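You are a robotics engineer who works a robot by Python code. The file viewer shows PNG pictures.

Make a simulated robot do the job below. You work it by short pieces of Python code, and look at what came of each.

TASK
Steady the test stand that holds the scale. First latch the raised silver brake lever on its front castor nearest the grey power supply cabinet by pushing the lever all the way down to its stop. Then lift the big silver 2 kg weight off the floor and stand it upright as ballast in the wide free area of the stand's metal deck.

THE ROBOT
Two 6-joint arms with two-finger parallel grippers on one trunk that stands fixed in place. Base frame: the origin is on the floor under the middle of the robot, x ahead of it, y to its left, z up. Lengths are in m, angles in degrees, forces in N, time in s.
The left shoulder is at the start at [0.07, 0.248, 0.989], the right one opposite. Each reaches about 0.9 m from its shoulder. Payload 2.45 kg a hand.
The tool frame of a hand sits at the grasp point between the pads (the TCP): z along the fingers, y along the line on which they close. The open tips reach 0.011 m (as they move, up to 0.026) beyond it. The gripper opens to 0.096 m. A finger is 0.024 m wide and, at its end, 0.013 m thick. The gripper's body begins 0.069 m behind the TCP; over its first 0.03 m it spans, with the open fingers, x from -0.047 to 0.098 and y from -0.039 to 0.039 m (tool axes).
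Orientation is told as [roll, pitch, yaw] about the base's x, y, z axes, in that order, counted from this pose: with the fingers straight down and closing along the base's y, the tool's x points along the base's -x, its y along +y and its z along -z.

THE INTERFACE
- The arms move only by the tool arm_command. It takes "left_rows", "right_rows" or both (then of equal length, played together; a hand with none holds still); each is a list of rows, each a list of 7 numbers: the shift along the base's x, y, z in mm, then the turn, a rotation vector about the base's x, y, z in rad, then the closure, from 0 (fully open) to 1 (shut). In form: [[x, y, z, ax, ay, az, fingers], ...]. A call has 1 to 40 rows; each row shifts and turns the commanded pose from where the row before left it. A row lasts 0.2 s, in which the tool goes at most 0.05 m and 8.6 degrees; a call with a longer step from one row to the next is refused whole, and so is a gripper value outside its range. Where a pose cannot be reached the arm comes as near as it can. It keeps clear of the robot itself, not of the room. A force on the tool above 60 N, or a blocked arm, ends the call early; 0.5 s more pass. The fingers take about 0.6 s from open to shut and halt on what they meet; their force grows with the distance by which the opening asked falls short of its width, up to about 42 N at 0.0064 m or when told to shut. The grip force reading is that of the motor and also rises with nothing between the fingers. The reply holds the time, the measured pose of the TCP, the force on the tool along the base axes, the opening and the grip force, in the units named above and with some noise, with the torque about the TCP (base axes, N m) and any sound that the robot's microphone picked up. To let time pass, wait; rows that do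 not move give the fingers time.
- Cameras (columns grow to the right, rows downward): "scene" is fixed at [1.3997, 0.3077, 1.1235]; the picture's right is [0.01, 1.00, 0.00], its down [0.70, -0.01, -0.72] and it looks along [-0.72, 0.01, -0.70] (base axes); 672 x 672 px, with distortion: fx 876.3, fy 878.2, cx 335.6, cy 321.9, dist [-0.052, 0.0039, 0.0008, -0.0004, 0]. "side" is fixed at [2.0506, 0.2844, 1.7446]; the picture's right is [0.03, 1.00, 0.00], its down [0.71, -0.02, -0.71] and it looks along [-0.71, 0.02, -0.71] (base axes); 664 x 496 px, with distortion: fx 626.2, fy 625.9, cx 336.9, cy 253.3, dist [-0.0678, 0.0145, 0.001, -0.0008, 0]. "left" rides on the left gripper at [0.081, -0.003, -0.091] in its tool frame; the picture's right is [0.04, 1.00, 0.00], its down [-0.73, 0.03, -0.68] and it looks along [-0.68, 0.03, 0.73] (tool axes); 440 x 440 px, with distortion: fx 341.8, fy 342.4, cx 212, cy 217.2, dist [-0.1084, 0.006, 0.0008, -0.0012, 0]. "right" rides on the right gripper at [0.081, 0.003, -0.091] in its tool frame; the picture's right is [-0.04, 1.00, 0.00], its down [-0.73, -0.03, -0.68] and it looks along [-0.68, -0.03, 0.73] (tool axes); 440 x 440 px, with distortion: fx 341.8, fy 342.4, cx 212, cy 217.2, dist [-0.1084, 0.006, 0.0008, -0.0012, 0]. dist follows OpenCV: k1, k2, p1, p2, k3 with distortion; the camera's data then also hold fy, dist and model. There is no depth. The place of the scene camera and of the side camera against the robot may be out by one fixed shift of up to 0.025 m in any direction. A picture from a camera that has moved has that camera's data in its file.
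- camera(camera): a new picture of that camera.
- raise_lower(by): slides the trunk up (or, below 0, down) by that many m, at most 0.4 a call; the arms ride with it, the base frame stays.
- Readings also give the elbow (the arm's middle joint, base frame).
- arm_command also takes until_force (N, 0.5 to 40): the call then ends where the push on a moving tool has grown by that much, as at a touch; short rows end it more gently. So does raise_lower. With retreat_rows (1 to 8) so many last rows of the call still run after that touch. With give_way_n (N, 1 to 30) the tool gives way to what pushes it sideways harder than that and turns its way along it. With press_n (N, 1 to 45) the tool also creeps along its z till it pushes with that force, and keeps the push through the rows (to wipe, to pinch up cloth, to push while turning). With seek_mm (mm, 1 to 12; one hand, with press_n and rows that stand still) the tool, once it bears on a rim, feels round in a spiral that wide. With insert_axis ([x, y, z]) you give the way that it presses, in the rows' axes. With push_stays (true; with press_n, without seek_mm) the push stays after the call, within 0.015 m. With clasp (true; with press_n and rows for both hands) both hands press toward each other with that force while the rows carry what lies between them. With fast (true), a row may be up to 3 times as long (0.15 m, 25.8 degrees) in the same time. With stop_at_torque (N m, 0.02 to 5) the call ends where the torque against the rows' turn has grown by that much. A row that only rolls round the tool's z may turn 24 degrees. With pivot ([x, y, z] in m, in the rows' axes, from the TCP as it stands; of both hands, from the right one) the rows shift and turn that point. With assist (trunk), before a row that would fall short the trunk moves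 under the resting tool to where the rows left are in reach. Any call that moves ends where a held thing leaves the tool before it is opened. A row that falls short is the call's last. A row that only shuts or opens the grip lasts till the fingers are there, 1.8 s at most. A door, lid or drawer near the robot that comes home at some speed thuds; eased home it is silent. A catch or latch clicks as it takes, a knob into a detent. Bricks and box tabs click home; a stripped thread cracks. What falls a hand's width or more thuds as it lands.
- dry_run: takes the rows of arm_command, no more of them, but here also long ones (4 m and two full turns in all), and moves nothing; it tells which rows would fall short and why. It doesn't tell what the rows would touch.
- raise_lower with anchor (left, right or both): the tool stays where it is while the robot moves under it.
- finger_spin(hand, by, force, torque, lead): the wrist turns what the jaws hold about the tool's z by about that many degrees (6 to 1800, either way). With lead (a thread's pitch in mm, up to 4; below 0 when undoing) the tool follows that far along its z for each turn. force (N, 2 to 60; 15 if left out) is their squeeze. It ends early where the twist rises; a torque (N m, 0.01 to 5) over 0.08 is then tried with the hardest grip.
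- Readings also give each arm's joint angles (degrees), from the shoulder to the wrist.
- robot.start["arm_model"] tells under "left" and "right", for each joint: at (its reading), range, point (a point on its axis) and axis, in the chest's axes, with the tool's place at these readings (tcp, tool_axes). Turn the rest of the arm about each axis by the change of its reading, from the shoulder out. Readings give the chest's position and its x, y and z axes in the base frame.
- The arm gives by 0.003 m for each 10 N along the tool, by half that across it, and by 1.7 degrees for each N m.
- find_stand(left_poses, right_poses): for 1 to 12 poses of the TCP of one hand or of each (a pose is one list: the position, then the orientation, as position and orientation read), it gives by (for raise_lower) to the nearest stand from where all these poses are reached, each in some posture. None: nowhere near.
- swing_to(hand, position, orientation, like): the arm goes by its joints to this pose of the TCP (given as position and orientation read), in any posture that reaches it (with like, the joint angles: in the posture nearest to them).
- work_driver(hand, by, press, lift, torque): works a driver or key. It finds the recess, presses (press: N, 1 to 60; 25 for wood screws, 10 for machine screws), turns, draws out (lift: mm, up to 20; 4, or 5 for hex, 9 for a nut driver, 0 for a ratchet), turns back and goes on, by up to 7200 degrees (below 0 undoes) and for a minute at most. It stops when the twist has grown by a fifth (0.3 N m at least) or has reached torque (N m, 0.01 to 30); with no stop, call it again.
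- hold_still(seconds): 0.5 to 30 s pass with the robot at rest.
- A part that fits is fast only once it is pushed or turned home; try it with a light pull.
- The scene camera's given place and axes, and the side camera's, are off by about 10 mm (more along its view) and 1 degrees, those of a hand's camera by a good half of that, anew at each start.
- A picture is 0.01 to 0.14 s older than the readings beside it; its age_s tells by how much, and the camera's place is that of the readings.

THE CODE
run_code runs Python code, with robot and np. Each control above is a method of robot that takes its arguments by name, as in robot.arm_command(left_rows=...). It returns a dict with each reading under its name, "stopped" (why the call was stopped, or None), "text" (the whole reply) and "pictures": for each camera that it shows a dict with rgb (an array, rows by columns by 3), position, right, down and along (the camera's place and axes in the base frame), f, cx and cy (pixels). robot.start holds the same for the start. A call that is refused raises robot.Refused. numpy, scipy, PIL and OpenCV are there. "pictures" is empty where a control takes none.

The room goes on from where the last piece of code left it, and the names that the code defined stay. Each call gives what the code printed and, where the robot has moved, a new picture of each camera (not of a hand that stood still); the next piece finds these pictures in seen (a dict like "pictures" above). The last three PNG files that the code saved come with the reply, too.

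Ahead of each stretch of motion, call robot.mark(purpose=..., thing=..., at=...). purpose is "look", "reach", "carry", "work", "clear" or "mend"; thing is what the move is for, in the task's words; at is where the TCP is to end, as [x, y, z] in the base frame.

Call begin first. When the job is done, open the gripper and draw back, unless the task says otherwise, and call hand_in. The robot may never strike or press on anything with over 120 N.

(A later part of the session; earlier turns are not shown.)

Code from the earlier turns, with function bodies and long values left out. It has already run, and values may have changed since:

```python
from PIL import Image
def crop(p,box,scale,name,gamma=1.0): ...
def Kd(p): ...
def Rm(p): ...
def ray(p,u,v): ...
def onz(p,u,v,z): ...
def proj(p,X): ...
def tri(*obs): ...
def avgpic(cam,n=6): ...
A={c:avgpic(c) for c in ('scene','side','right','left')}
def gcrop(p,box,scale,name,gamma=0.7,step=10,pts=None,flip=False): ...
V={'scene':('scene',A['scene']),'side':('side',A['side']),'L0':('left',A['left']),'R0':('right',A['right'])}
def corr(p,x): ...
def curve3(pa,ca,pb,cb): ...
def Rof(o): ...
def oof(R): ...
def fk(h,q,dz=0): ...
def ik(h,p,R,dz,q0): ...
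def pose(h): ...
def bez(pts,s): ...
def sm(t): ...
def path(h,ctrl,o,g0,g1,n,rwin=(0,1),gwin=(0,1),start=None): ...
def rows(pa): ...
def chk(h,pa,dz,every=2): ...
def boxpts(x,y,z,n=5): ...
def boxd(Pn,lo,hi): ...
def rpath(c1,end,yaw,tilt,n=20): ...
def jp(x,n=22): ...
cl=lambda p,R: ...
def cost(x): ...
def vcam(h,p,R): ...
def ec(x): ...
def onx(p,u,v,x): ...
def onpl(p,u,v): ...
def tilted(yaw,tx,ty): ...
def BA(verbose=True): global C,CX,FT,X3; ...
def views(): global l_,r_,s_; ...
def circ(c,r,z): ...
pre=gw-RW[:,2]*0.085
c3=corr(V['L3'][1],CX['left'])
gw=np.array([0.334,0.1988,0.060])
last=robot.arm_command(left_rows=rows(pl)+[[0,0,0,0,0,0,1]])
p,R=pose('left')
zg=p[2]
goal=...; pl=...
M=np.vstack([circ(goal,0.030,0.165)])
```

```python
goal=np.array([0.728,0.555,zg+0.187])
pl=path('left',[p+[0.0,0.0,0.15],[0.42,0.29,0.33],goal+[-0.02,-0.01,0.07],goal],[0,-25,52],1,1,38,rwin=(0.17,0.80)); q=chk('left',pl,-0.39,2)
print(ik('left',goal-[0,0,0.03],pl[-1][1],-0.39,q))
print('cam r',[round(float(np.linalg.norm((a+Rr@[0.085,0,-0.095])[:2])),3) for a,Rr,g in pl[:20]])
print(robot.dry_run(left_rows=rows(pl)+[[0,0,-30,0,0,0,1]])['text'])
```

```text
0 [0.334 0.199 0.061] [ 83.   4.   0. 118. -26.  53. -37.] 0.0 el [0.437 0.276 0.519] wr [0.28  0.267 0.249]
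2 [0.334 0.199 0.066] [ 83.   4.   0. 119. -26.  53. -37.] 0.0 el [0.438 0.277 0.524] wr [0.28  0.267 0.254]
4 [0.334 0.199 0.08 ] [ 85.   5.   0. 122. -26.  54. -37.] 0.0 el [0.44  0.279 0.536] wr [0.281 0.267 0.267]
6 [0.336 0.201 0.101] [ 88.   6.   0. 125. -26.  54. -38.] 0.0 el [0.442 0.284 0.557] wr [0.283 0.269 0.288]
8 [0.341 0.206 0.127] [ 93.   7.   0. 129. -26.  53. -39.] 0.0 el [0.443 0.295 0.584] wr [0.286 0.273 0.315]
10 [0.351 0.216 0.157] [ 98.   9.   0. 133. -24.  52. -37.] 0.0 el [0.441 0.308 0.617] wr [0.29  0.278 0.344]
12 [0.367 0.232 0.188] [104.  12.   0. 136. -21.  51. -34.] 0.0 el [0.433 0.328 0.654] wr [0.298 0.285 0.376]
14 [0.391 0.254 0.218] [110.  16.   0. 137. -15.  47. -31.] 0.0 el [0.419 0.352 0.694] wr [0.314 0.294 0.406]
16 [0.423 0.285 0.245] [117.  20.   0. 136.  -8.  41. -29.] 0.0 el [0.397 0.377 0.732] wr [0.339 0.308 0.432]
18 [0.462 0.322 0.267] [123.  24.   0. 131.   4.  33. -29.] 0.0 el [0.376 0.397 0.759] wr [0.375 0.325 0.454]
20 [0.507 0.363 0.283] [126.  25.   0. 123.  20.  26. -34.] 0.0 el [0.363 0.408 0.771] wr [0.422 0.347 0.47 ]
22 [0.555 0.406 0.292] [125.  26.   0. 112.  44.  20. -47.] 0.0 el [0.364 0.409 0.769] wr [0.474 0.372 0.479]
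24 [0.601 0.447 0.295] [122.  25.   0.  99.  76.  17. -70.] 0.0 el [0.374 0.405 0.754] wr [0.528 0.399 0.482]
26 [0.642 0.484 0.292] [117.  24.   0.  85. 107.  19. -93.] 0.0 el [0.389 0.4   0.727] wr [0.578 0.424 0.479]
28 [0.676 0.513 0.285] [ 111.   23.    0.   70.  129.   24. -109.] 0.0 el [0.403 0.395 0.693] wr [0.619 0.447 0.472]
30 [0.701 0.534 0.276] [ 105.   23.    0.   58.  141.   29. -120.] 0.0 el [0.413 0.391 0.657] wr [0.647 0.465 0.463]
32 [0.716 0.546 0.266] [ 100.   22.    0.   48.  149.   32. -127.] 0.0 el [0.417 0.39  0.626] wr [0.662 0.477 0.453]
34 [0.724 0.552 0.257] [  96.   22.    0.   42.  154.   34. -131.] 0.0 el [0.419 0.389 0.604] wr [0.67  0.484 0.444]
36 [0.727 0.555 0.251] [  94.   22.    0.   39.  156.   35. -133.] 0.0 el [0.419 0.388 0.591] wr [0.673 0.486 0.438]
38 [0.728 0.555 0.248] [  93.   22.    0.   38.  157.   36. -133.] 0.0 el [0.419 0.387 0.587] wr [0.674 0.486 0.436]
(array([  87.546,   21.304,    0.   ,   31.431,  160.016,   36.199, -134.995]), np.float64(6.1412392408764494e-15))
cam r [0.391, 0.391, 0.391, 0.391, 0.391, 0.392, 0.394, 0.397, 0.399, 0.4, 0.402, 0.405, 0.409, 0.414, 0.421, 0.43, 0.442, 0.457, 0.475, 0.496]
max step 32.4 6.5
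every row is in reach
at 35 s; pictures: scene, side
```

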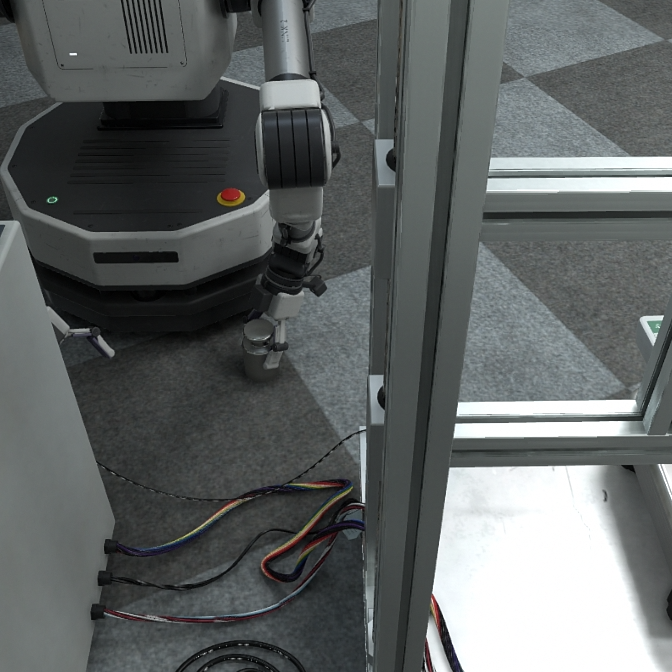

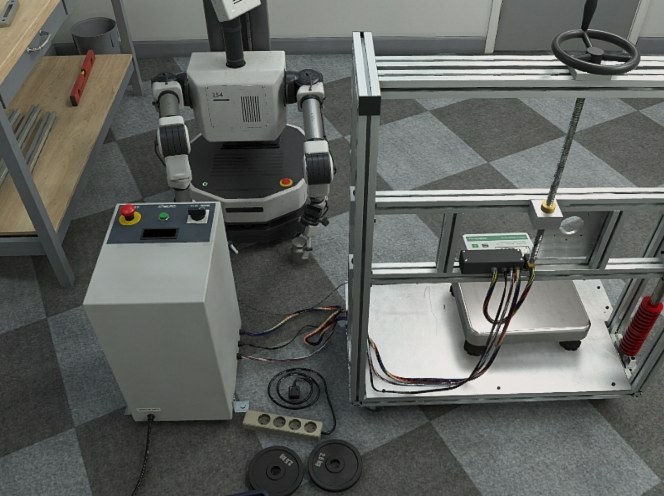

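```python
before=avgpic('left',3)
robot.mark(purpose='carry',thing='big silver 2 kg weight',at=[0.718,0.555,0.227])
pl=path('left',[p+[0.002,0.002,0.04]],None,1,1,6)
last=robot.arm_command(left_rows=rows(pl)); print(last['text'])
after=avgpic('left',3)
Image.fromarray(np.hstack([before['rgb'][::-1,::-1],after['rgb'][::-1,::-1]]).astype(np.uint8)).resize((1320,660)).save('a.png')
```

```text
max step 9.7 0.0
clock: 37.0
left_position: [0.3356, 0.2025, 0.1008]
left_orientation: [0.2, -25.2, -51.7]
left_ft_force: [0.7, -0.3, -19.1]
left_wrist_torque: [0.03, 0.01, 0.0]
left_finger_gap: 0.0611
left_grip_force: 41.2
left_joint angles: [88.1, 5.8, 0.0, 125.5, -26.0, 55.0, -39.0]
left_elbow: [0.4425, 0.2864, 0.5591]
right_position: [0.4852, -0.0597, 0.1492]
right_orientation: [15.5, -29.0, 47.6]
right_ft_force: [-0.7, -0.4, 0.6]
right_wrist_torque: [0.0, -0.02, -0.04]
right_finger_gap: 0.096
right_grip_force: 0.0
right_joint angles: [100.7, -13.6, 0.0, 101.9, 116.5, -35.5, -155.0]
right_elbow: [0.436, -0.1598, 0.638]
left joints allow a turn about the tool's z of: [130.0, -60.0]
trunk travel left (down, up): [-0.084, 0.756]
chest position: [0.003, 0.0016, 0.5985]
chest axes: [[1.0, 0.0, -0.0051], [0.0, 1.0, -0.0013], [0.0051, 0.0013, 1.0]]
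at 37 s; pictures: scene, left, side, a.png
```

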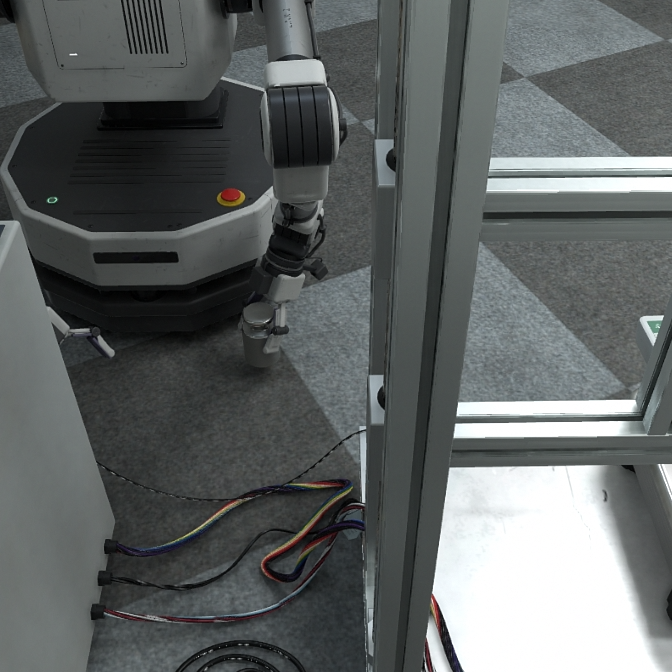

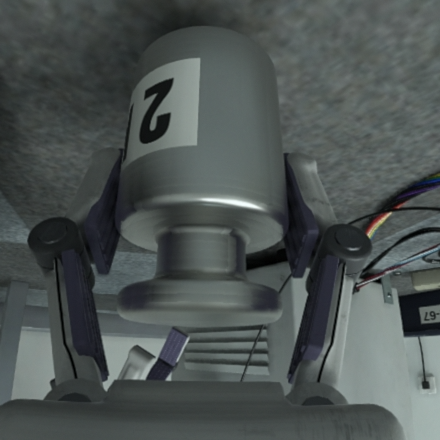

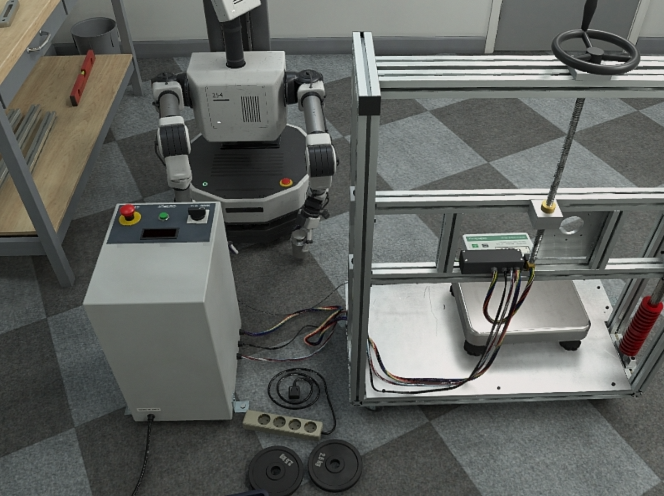

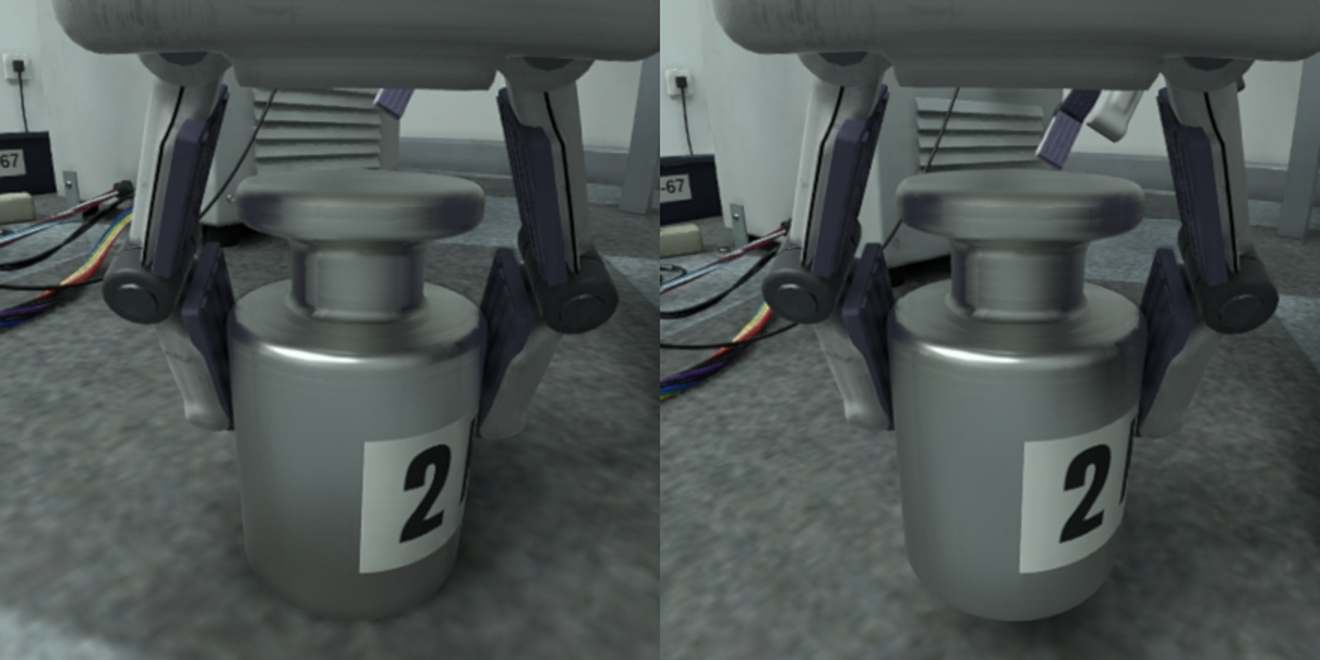

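```python
p,R=pose('left'); goal=np.array([0.72,0.555,zg+0.185])
pl=path('left',[p+[0.01,0.01,0.11],[0.43,0.30,0.33],goal+[-0.02,-0.01,0.07],goal],[0,-24.9,59],1,1,36,rwin=(0.08,0.82)); q=chk('left',pl,-0.39,3)
print(ik('left',goal-[0,0,0.03],pl[-1][1],-0.39,q))
d=robot.dry_run(left_rows=rows(pl)+[[0,0,-30,0,0,0,1]])['text']; print(d)
if 'every row is in reach' in d:
    robot.mark(purpose='carry',thing='big silver 2 kg weight',at=[0.72,0.555,0.227])
    last=robot.arm_command(left_rows=rows(pl)); print(last['text'])
    gcrop(avgpic('right',5),(240,240,400,380),6,'a.png',gamma=0.7,flip=True,step=20)
```

```text
0 [0.336 0.203 0.101] [ 88.   6.   0. 125. -26.  54. -39.] 0.0 el [0.442 0.288 0.555] wr [0.28  0.271 0.288]
3 [0.337 0.203 0.109] [ 89.   7.   0. 126. -27.  54. -39.] 0.0 el [0.442 0.29  0.564] wr [0.281 0.272 0.296]
6 [0.341 0.208 0.133] [ 93.   7.   0. 130. -25.  55. -37.] 0.0 el [0.443 0.295 0.587] wr [0.281 0.273 0.32 ]
9 [0.354 0.221 0.169] [ 99.   8.   0. 135. -20.  56. -32.] 0.0 el [0.441 0.303 0.624] wr [0.283 0.273 0.356]
12 [0.381 0.248 0.21 ] [107.  11.   0. 138. -13.  54. -24.] 0.0 el [0.43  0.322 0.678] wr [0.299 0.28  0.397]
15 [0.427 0.291 0.248] [117.  17.   0. 136.  -1.  44. -19.] 0.0 el [0.404 0.355 0.736] wr [0.339 0.297 0.435]
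18 [0.489 0.349 0.277] [124.  22.   0. 126.  19.  31. -24.] 0.0 el [0.375 0.386 0.77 ] wr [0.404 0.327 0.464]
21 [0.559 0.415 0.292] [125.  24.   0. 110.  54.  21. -46.] 0.0 el [0.37  0.398 0.768] wr [0.486 0.368 0.479]
24 [0.626 0.475 0.292] [118.  23.   0.  89. 100.  21. -82.] 0.0 el [0.388 0.396 0.735] wr [0.567 0.412 0.479]
27 [0.677 0.52  0.281] [ 109.   22.    0.   67.  131.   28. -105.] 0.0 el [0.408 0.39  0.682] wr [0.629 0.448 0.468]
30 [0.707 0.545 0.265] [ 100.   22.    0.   50.  146.   34. -117.] 0.0 el [0.418 0.387 0.63 ] wr [0.662 0.47  0.453]
33 [0.718 0.554 0.252] [  95.   22.    0.   41.  152.   37. -122.] 0.0 el [0.42  0.385 0.598] wr [0.673 0.479 0.439]
36 [0.72  0.555 0.246] [  93.   21.    0.   38.  153.   38. -124.] 0.0 el [0.42  0.384 0.588] wr [0.675 0.48  0.434]
(array([  87.634,   20.811,    0.   ,   31.993,  156.46 ,   38.237, -125.277]), np.float64(3.678251853068102e-15))
max step 32.7 6.2
every row is in reach
max step 32.7 6.2
clock: 45.1
left_position: [0.7211, 0.5547, 0.2463]
left_orientation: [-0.3, -24.7, 58.9]
left_ft_force: [-0.2, -0.3, -20.1]
left_wrist_torque: [-0.05, 0.01, -0.01]
left_finger_gap: 0.0611
left_grip_force: 41.8
left_joint angles: [95.5, 21.6, 0.0, 41.9, 151.1, 35.9, -122.0]
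left_elbow: [0.4221, 0.3853, 0.6017]
right_position: [0.4859, -0.06, 0.1483]
right_orientation: [15.5, -28.9, 47.6]
right_ft_force: [-0.5, 0.2, -0.4]
right_wrist_torque: [0.0, 0.03, 0.02]
right_finger_gap: 0.096
right_grip_force: 0.1
right_joint angles: [100.7, -13.5, 0.0, 102.0, 116.7, -35.6, -155.2]
right_elbow: [0.436, -0.1598, 0.638]
left joints allow a turn about the tool's z of: [50.0, -290.0]
trunk travel left (down, up): [-0.084, 0.756]
chest position: [0.0036, 0.0011, 0.5998]
chest axes: [[1.0, 0.0, -0.0071], [0.0, 1.0, -0.0033], [0.0071, 0.0033, 1.0]]
at 45 s; pictures: scene, left, side, a.png
```

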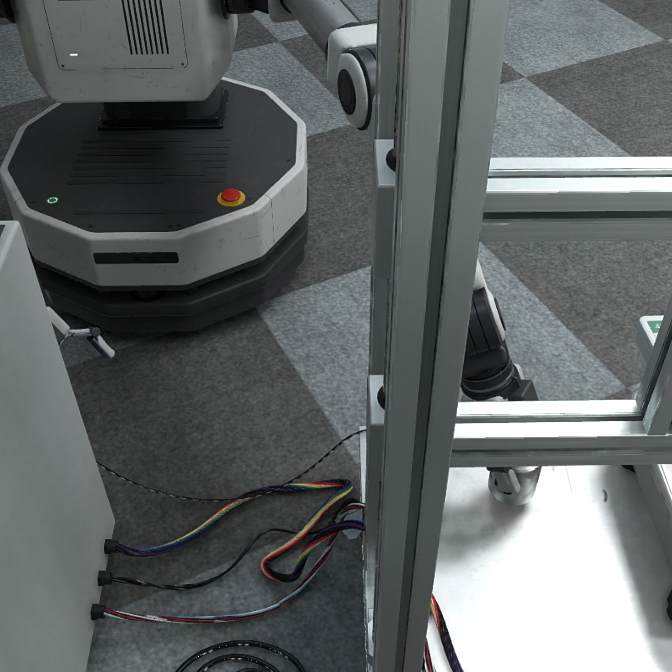

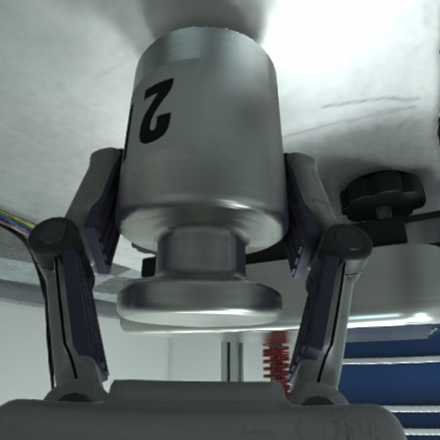

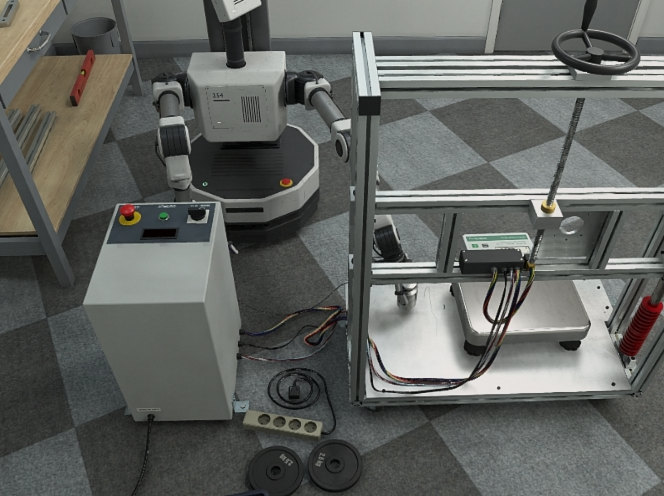

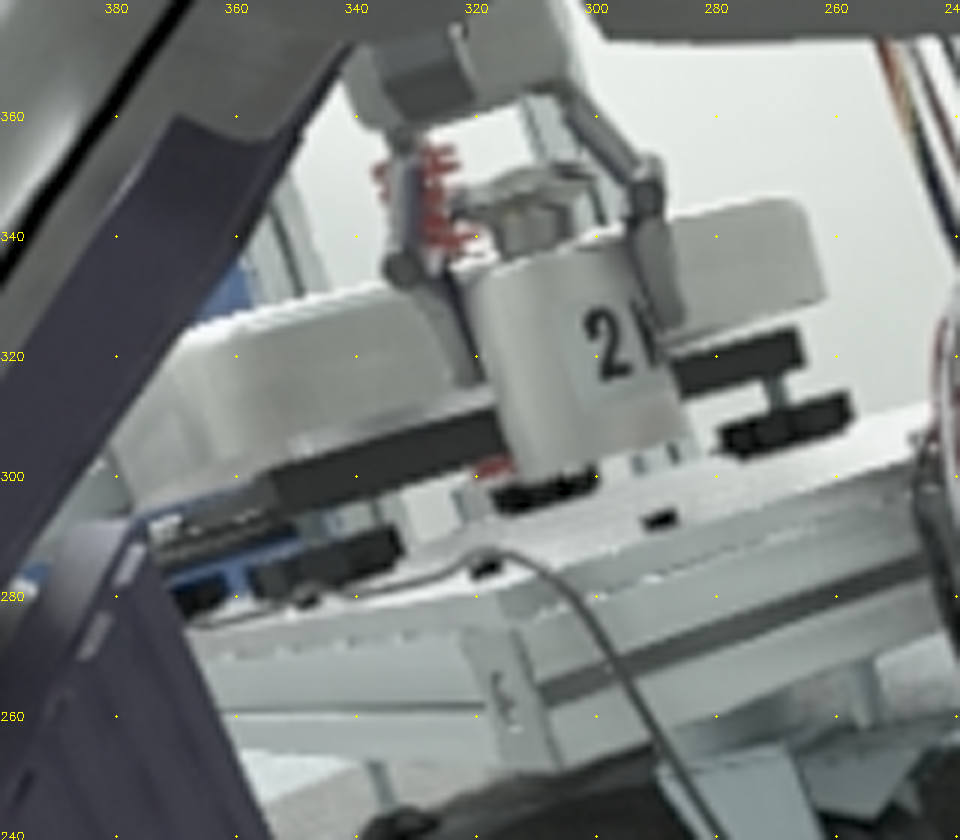

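```python
robot.mark(purpose='carry',thing='big silver 2 kg weight',at=[0.72,0.555,0.226])
last=robot.arm_command(left_rows=[[0,0,-4.5,0,0,0,1]]*3+[[0,0,-2,0,0,0,1]]*9,until_force=17); print(last['text'])
p,R=pose('left')
pl=path('left',[p-R[:,2]*0.09,p-R[:,2]*0.12+[-0.05,-0.02,0.02]],None,0,0,10); chk('left',pl,-0.39,2)
print(robot.dry_run(left_rows=rows(pl))['text'])
```

```text
clock: 48.1
left_position: [0.721, 0.5525, 0.2274]
left_orientation: [-0.2, -24.7, 58.9]
left_ft_force: [-1.7, -1.7, -13.1]
left_wrist_torque: [0.02, 0.0, -0.03]
left_finger_gap: 0.0611
left_grip_force: 41.3
left_joint angles: [92.0, 21.0, 0.0, 38.6, 152.9, 35.8, -122.6]
left_elbow: [0.4221, 0.3838, 0.5832]
right_position: [0.4859, -0.06, 0.1483]
right_orientation: [15.5, -28.9, 47.6]
right_ft_force: [-1.0, 1.1, -0.2]
right_wrist_torque: [0.02, 0.0, -0.02]
right_finger_gap: 0.096
right_grip_force: 0.1
right_joint angles: [100.7, -13.5, 0.0, 102.0, 116.6, -35.6, -155.2]
right_elbow: [0.436, -0.1598, 0.638]
left joints allow a turn about the tool's z of: [40.0, -290.0]
trunk travel left (down, up): [-0.084, 0.756]
chest position: [0.0032, 0.0007, 0.5997]
chest axes: [[1.0, 0.0, -0.0063], [0.0, 1.0, -0.0026], [0.0063, 0.0026, 1.0]]
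stopped in row 12 (left hand): the force on the tool changed by as much as was asked; the commanded pose now lies on the row's line, as far along as the tool got
0 [0.721 0.552 0.227] [  90.   21.    0.   35.  156.   38. -125.] 0.0 el [0.42  0.381 0.567] wr [0.676 0.479 0.415]
2 [0.717 0.546 0.244] [  95.   21.    0.   42.  151.   36. -121.] 0.0 el [0.421 0.382 0.597] wr [0.671 0.472 0.432]
4 [0.703 0.53  0.281] [ 104.   21.    0.   56.  142.   33. -113.] 0.0 el [0.417 0.383 0.654] wr [0.657 0.456 0.468]
6 [0.68  0.512 0.319] [ 113.   22.    0.   69.  132.   32. -104.] 0.0 el [0.402 0.385 0.709] wr [0.635 0.438 0.507]
8 [0.656 0.496 0.346] [120.  22.   0.  78. 124.  32. -96.] 0.0 el [0.386 0.388 0.748] wr [0.611 0.423 0.534]
10 [0.645 0.49  0.356] [123.  22.   0.  82. 121.  32. -92.] 0.0 el [0.378 0.389 0.763] wr [0.6   0.416 0.544]
max step 24.3 0.0
every row is in reach
at 48 s; pictures: scene, left, side
```

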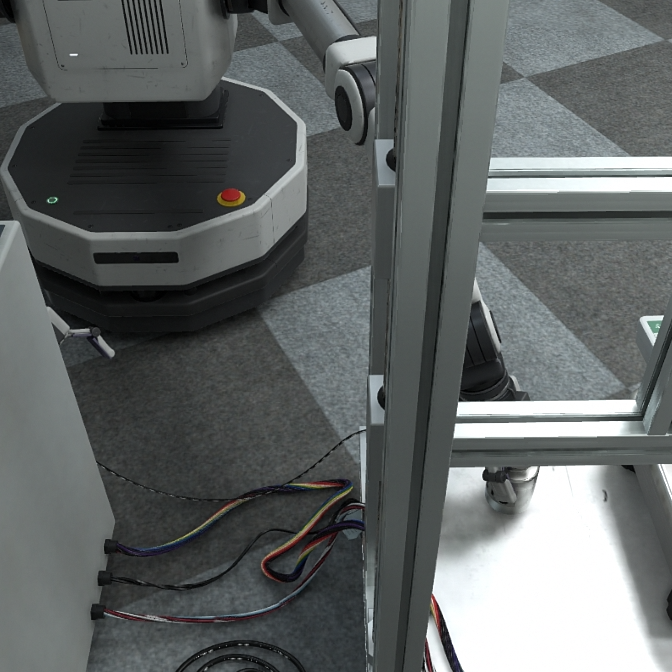

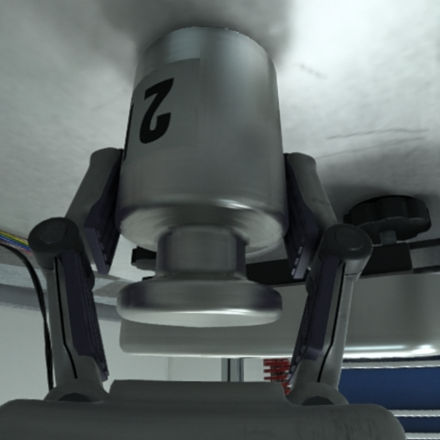

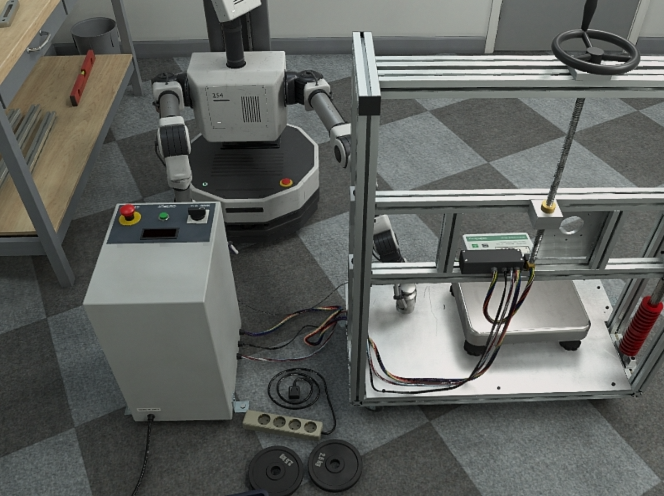

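```python
robot.mark(purpose='clear',thing='big silver 2 kg weight',at=pl[-1][0].tolist())
last=robot.arm_command(left_rows=[[0,0,-1.7,0,0,0,1]]*2+[[0,0,0,0,0,0,0]]+rows(pl)); print(last['text'])
r_=avgpic('right',8); l_=avgpic('left',4)
gcrop(r_,(200,200,400,380),5,'a.png',gamma=0.6,flip=True,step=20)
M=np.vstack([circ([0.721,0.553],0.030,0.165),circ([0.721,0.553],0.026,0.262)])
gcrop(avgpic('scene',4),(440,420,600,560),6,'b.png',pts=proj(C['scene'],M),step=40,gamma=1.1)
a=avgpic('side',6)['rgb']; b=A['side']['rgb']
Image.fromarray(np.clip(np.abs(a*b.mean()/a.mean()-b)*4,0,255).astype(np.uint8)).resize((996,744)).save('c.png')
```

```text
max step 24.3 0.0
clock: 51.9
left_position: [0.6446, 0.4912, 0.3517]
left_orientation: [-0.2, -24.7, 58.8]
left_ft_force: [0.1, 0.2, 0.4]
left_wrist_torque: [0.01, 0.01, 0.0]
left_finger_gap: 0.0956
left_grip_force: 0.1
left_joint angles: [123.3, 22.3, 0.0, 83.4, 119.2, 31.0, -90.5]
left_elbow: [0.376, 0.3907, 0.7666]
right_position: [0.4858, -0.06, 0.1487]
right_orientation: [15.5, -29.0, 47.6]
right_ft_force: [-0.1, -0.3, -0.7]
right_wrist_torque: [0.01, -0.04, -0.02]
right_finger_gap: 0.096
right_grip_force: 0.0
right_joint angles: [100.6, -13.5, 0.0, 101.9, 116.5, -35.5, -155.0]
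right_elbow: [0.436, -0.1598, 0.638]
left joints allow a turn about the tool's z of: [80.0, -260.0]
trunk travel left (down, up): [-0.084, 0.756]
chest position: [0.0029, 0.0003, 0.5993]
chest axes: [[1.0, 0.0, -0.0044], [0.0, 1.0, -0.0013], [0.0044, 0.0013, 1.0]]
at 52 s; pictures: scene, left, side, a.png, b.png, c.png
```

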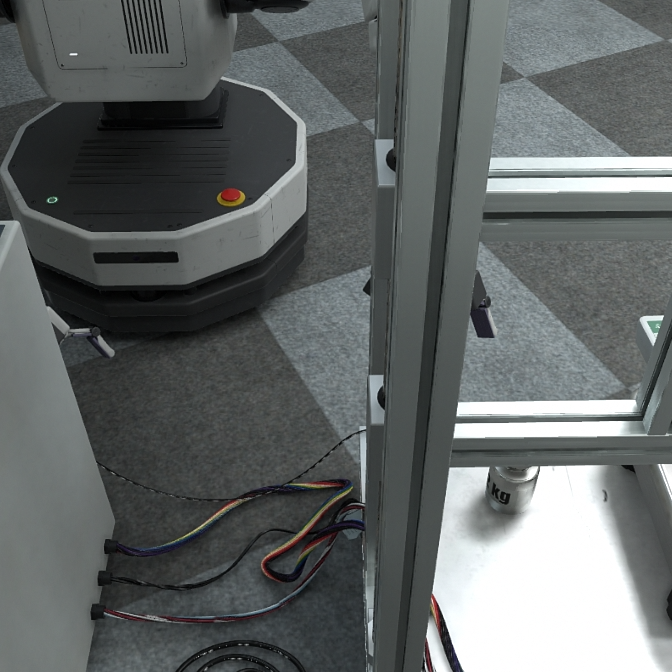

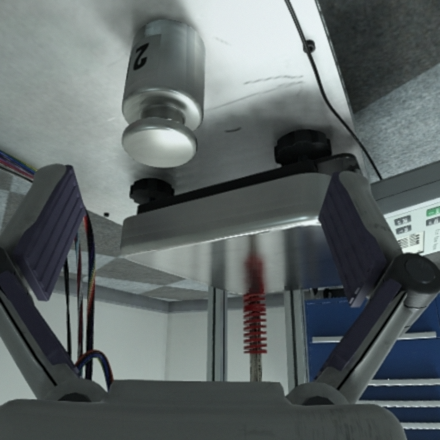

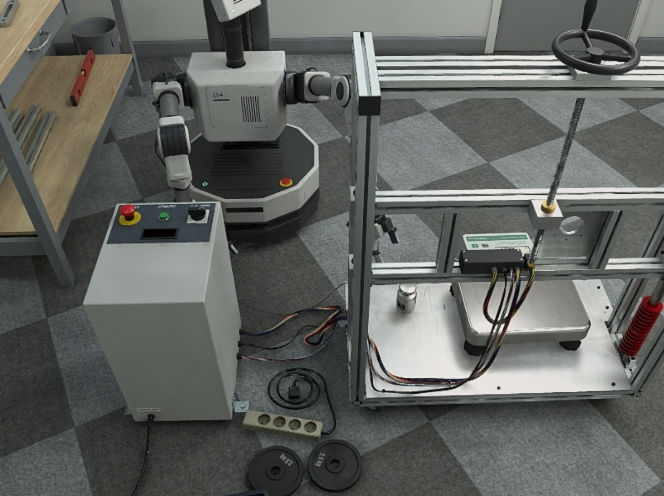

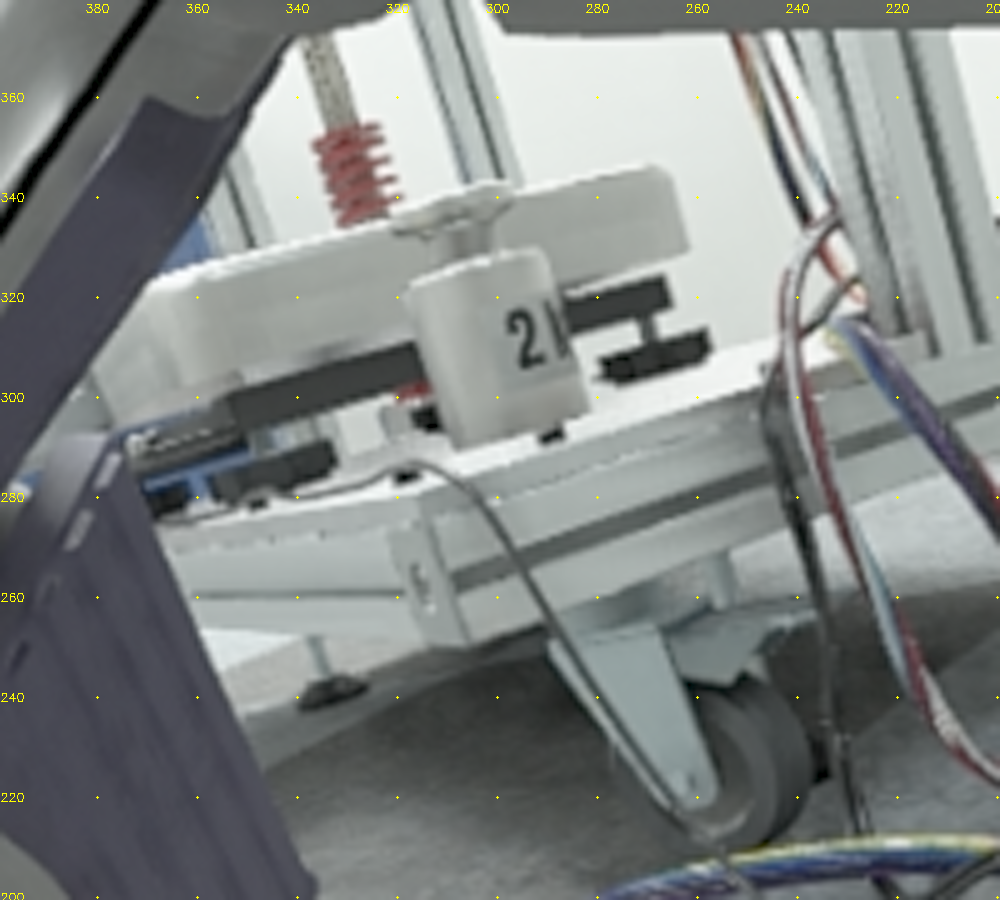

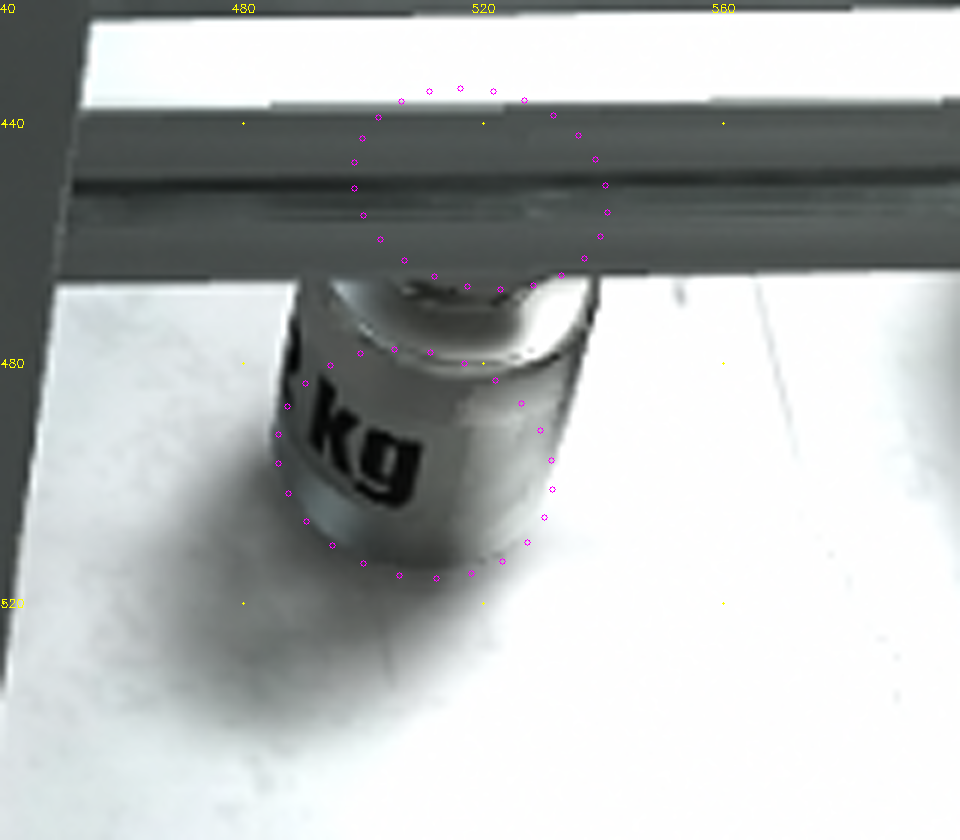

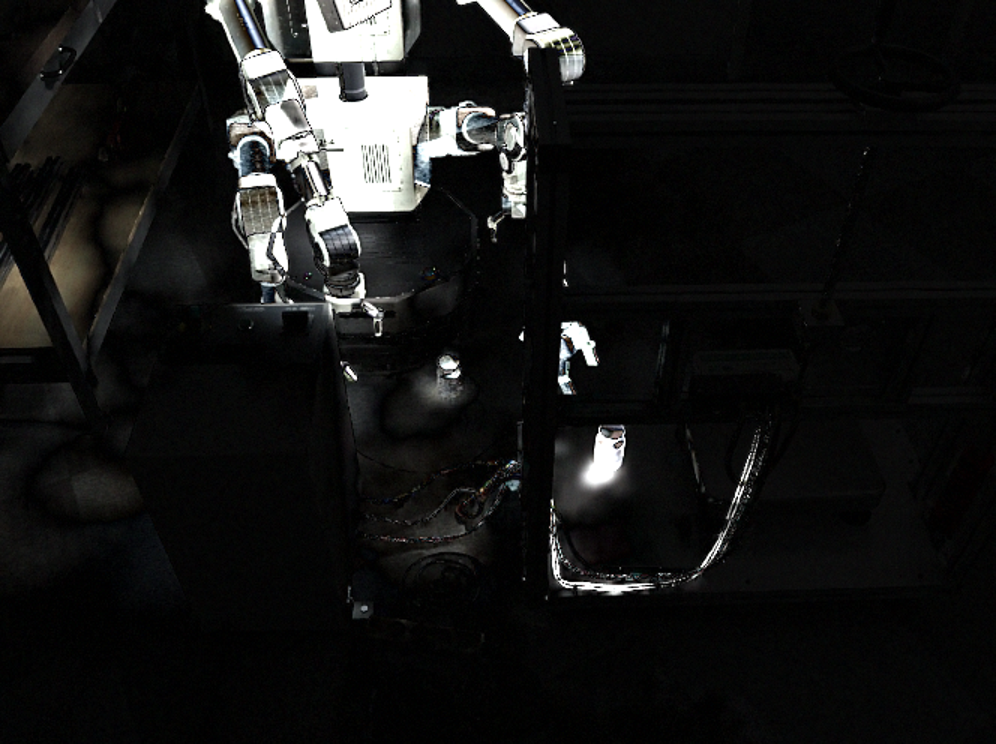

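```python
gcrop(b,(340,300,500,420),6,'a.png',gamma=1.0)
gcrop(a,(340,300,500,420),6,'b.png',gamma=1.0)
print('m per px',np.linalg.norm(onz(C['side'],400,390,0.168)-onz(C['side'],400,391,0.168)))
```

```text
m per px 0.0033797698527500905
at 52 s; pictures: a.png, b.png
```

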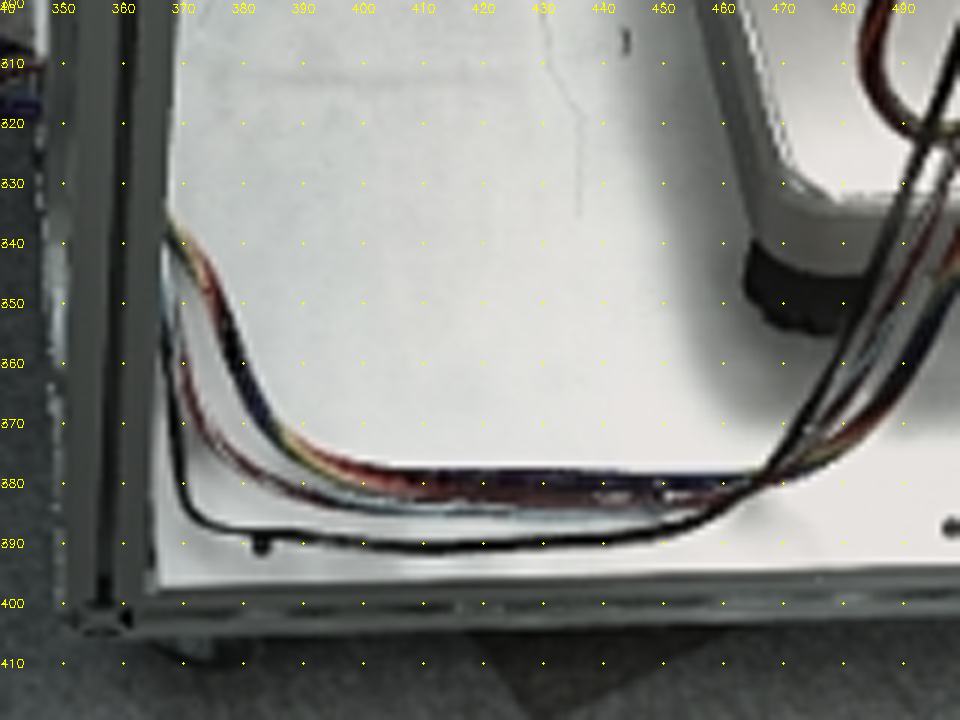

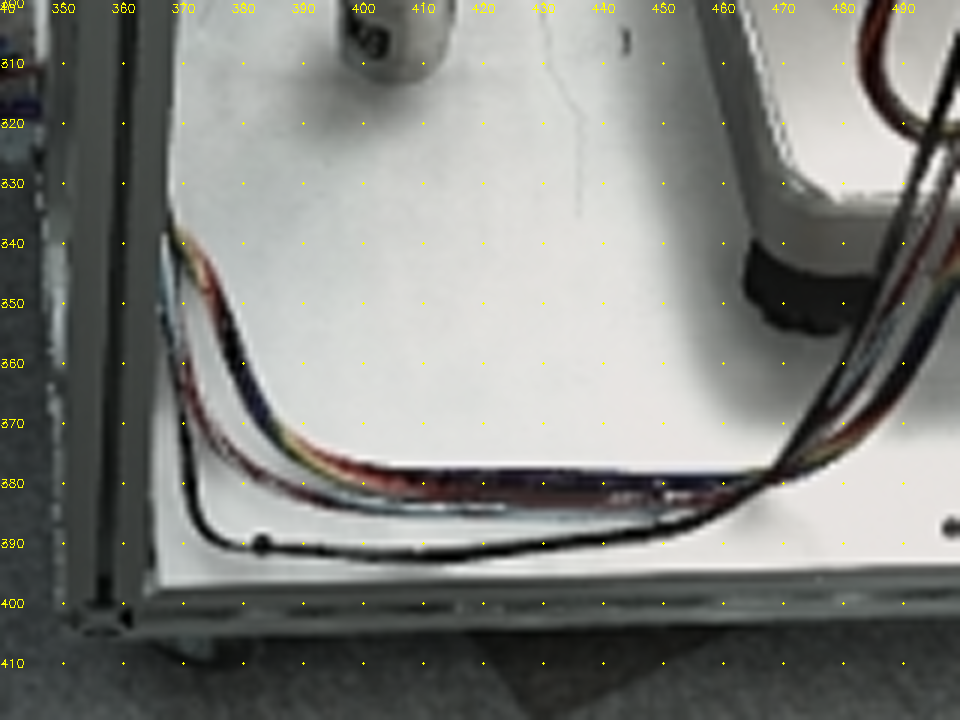

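Request:
hand_in()

```text
Handed in.
```

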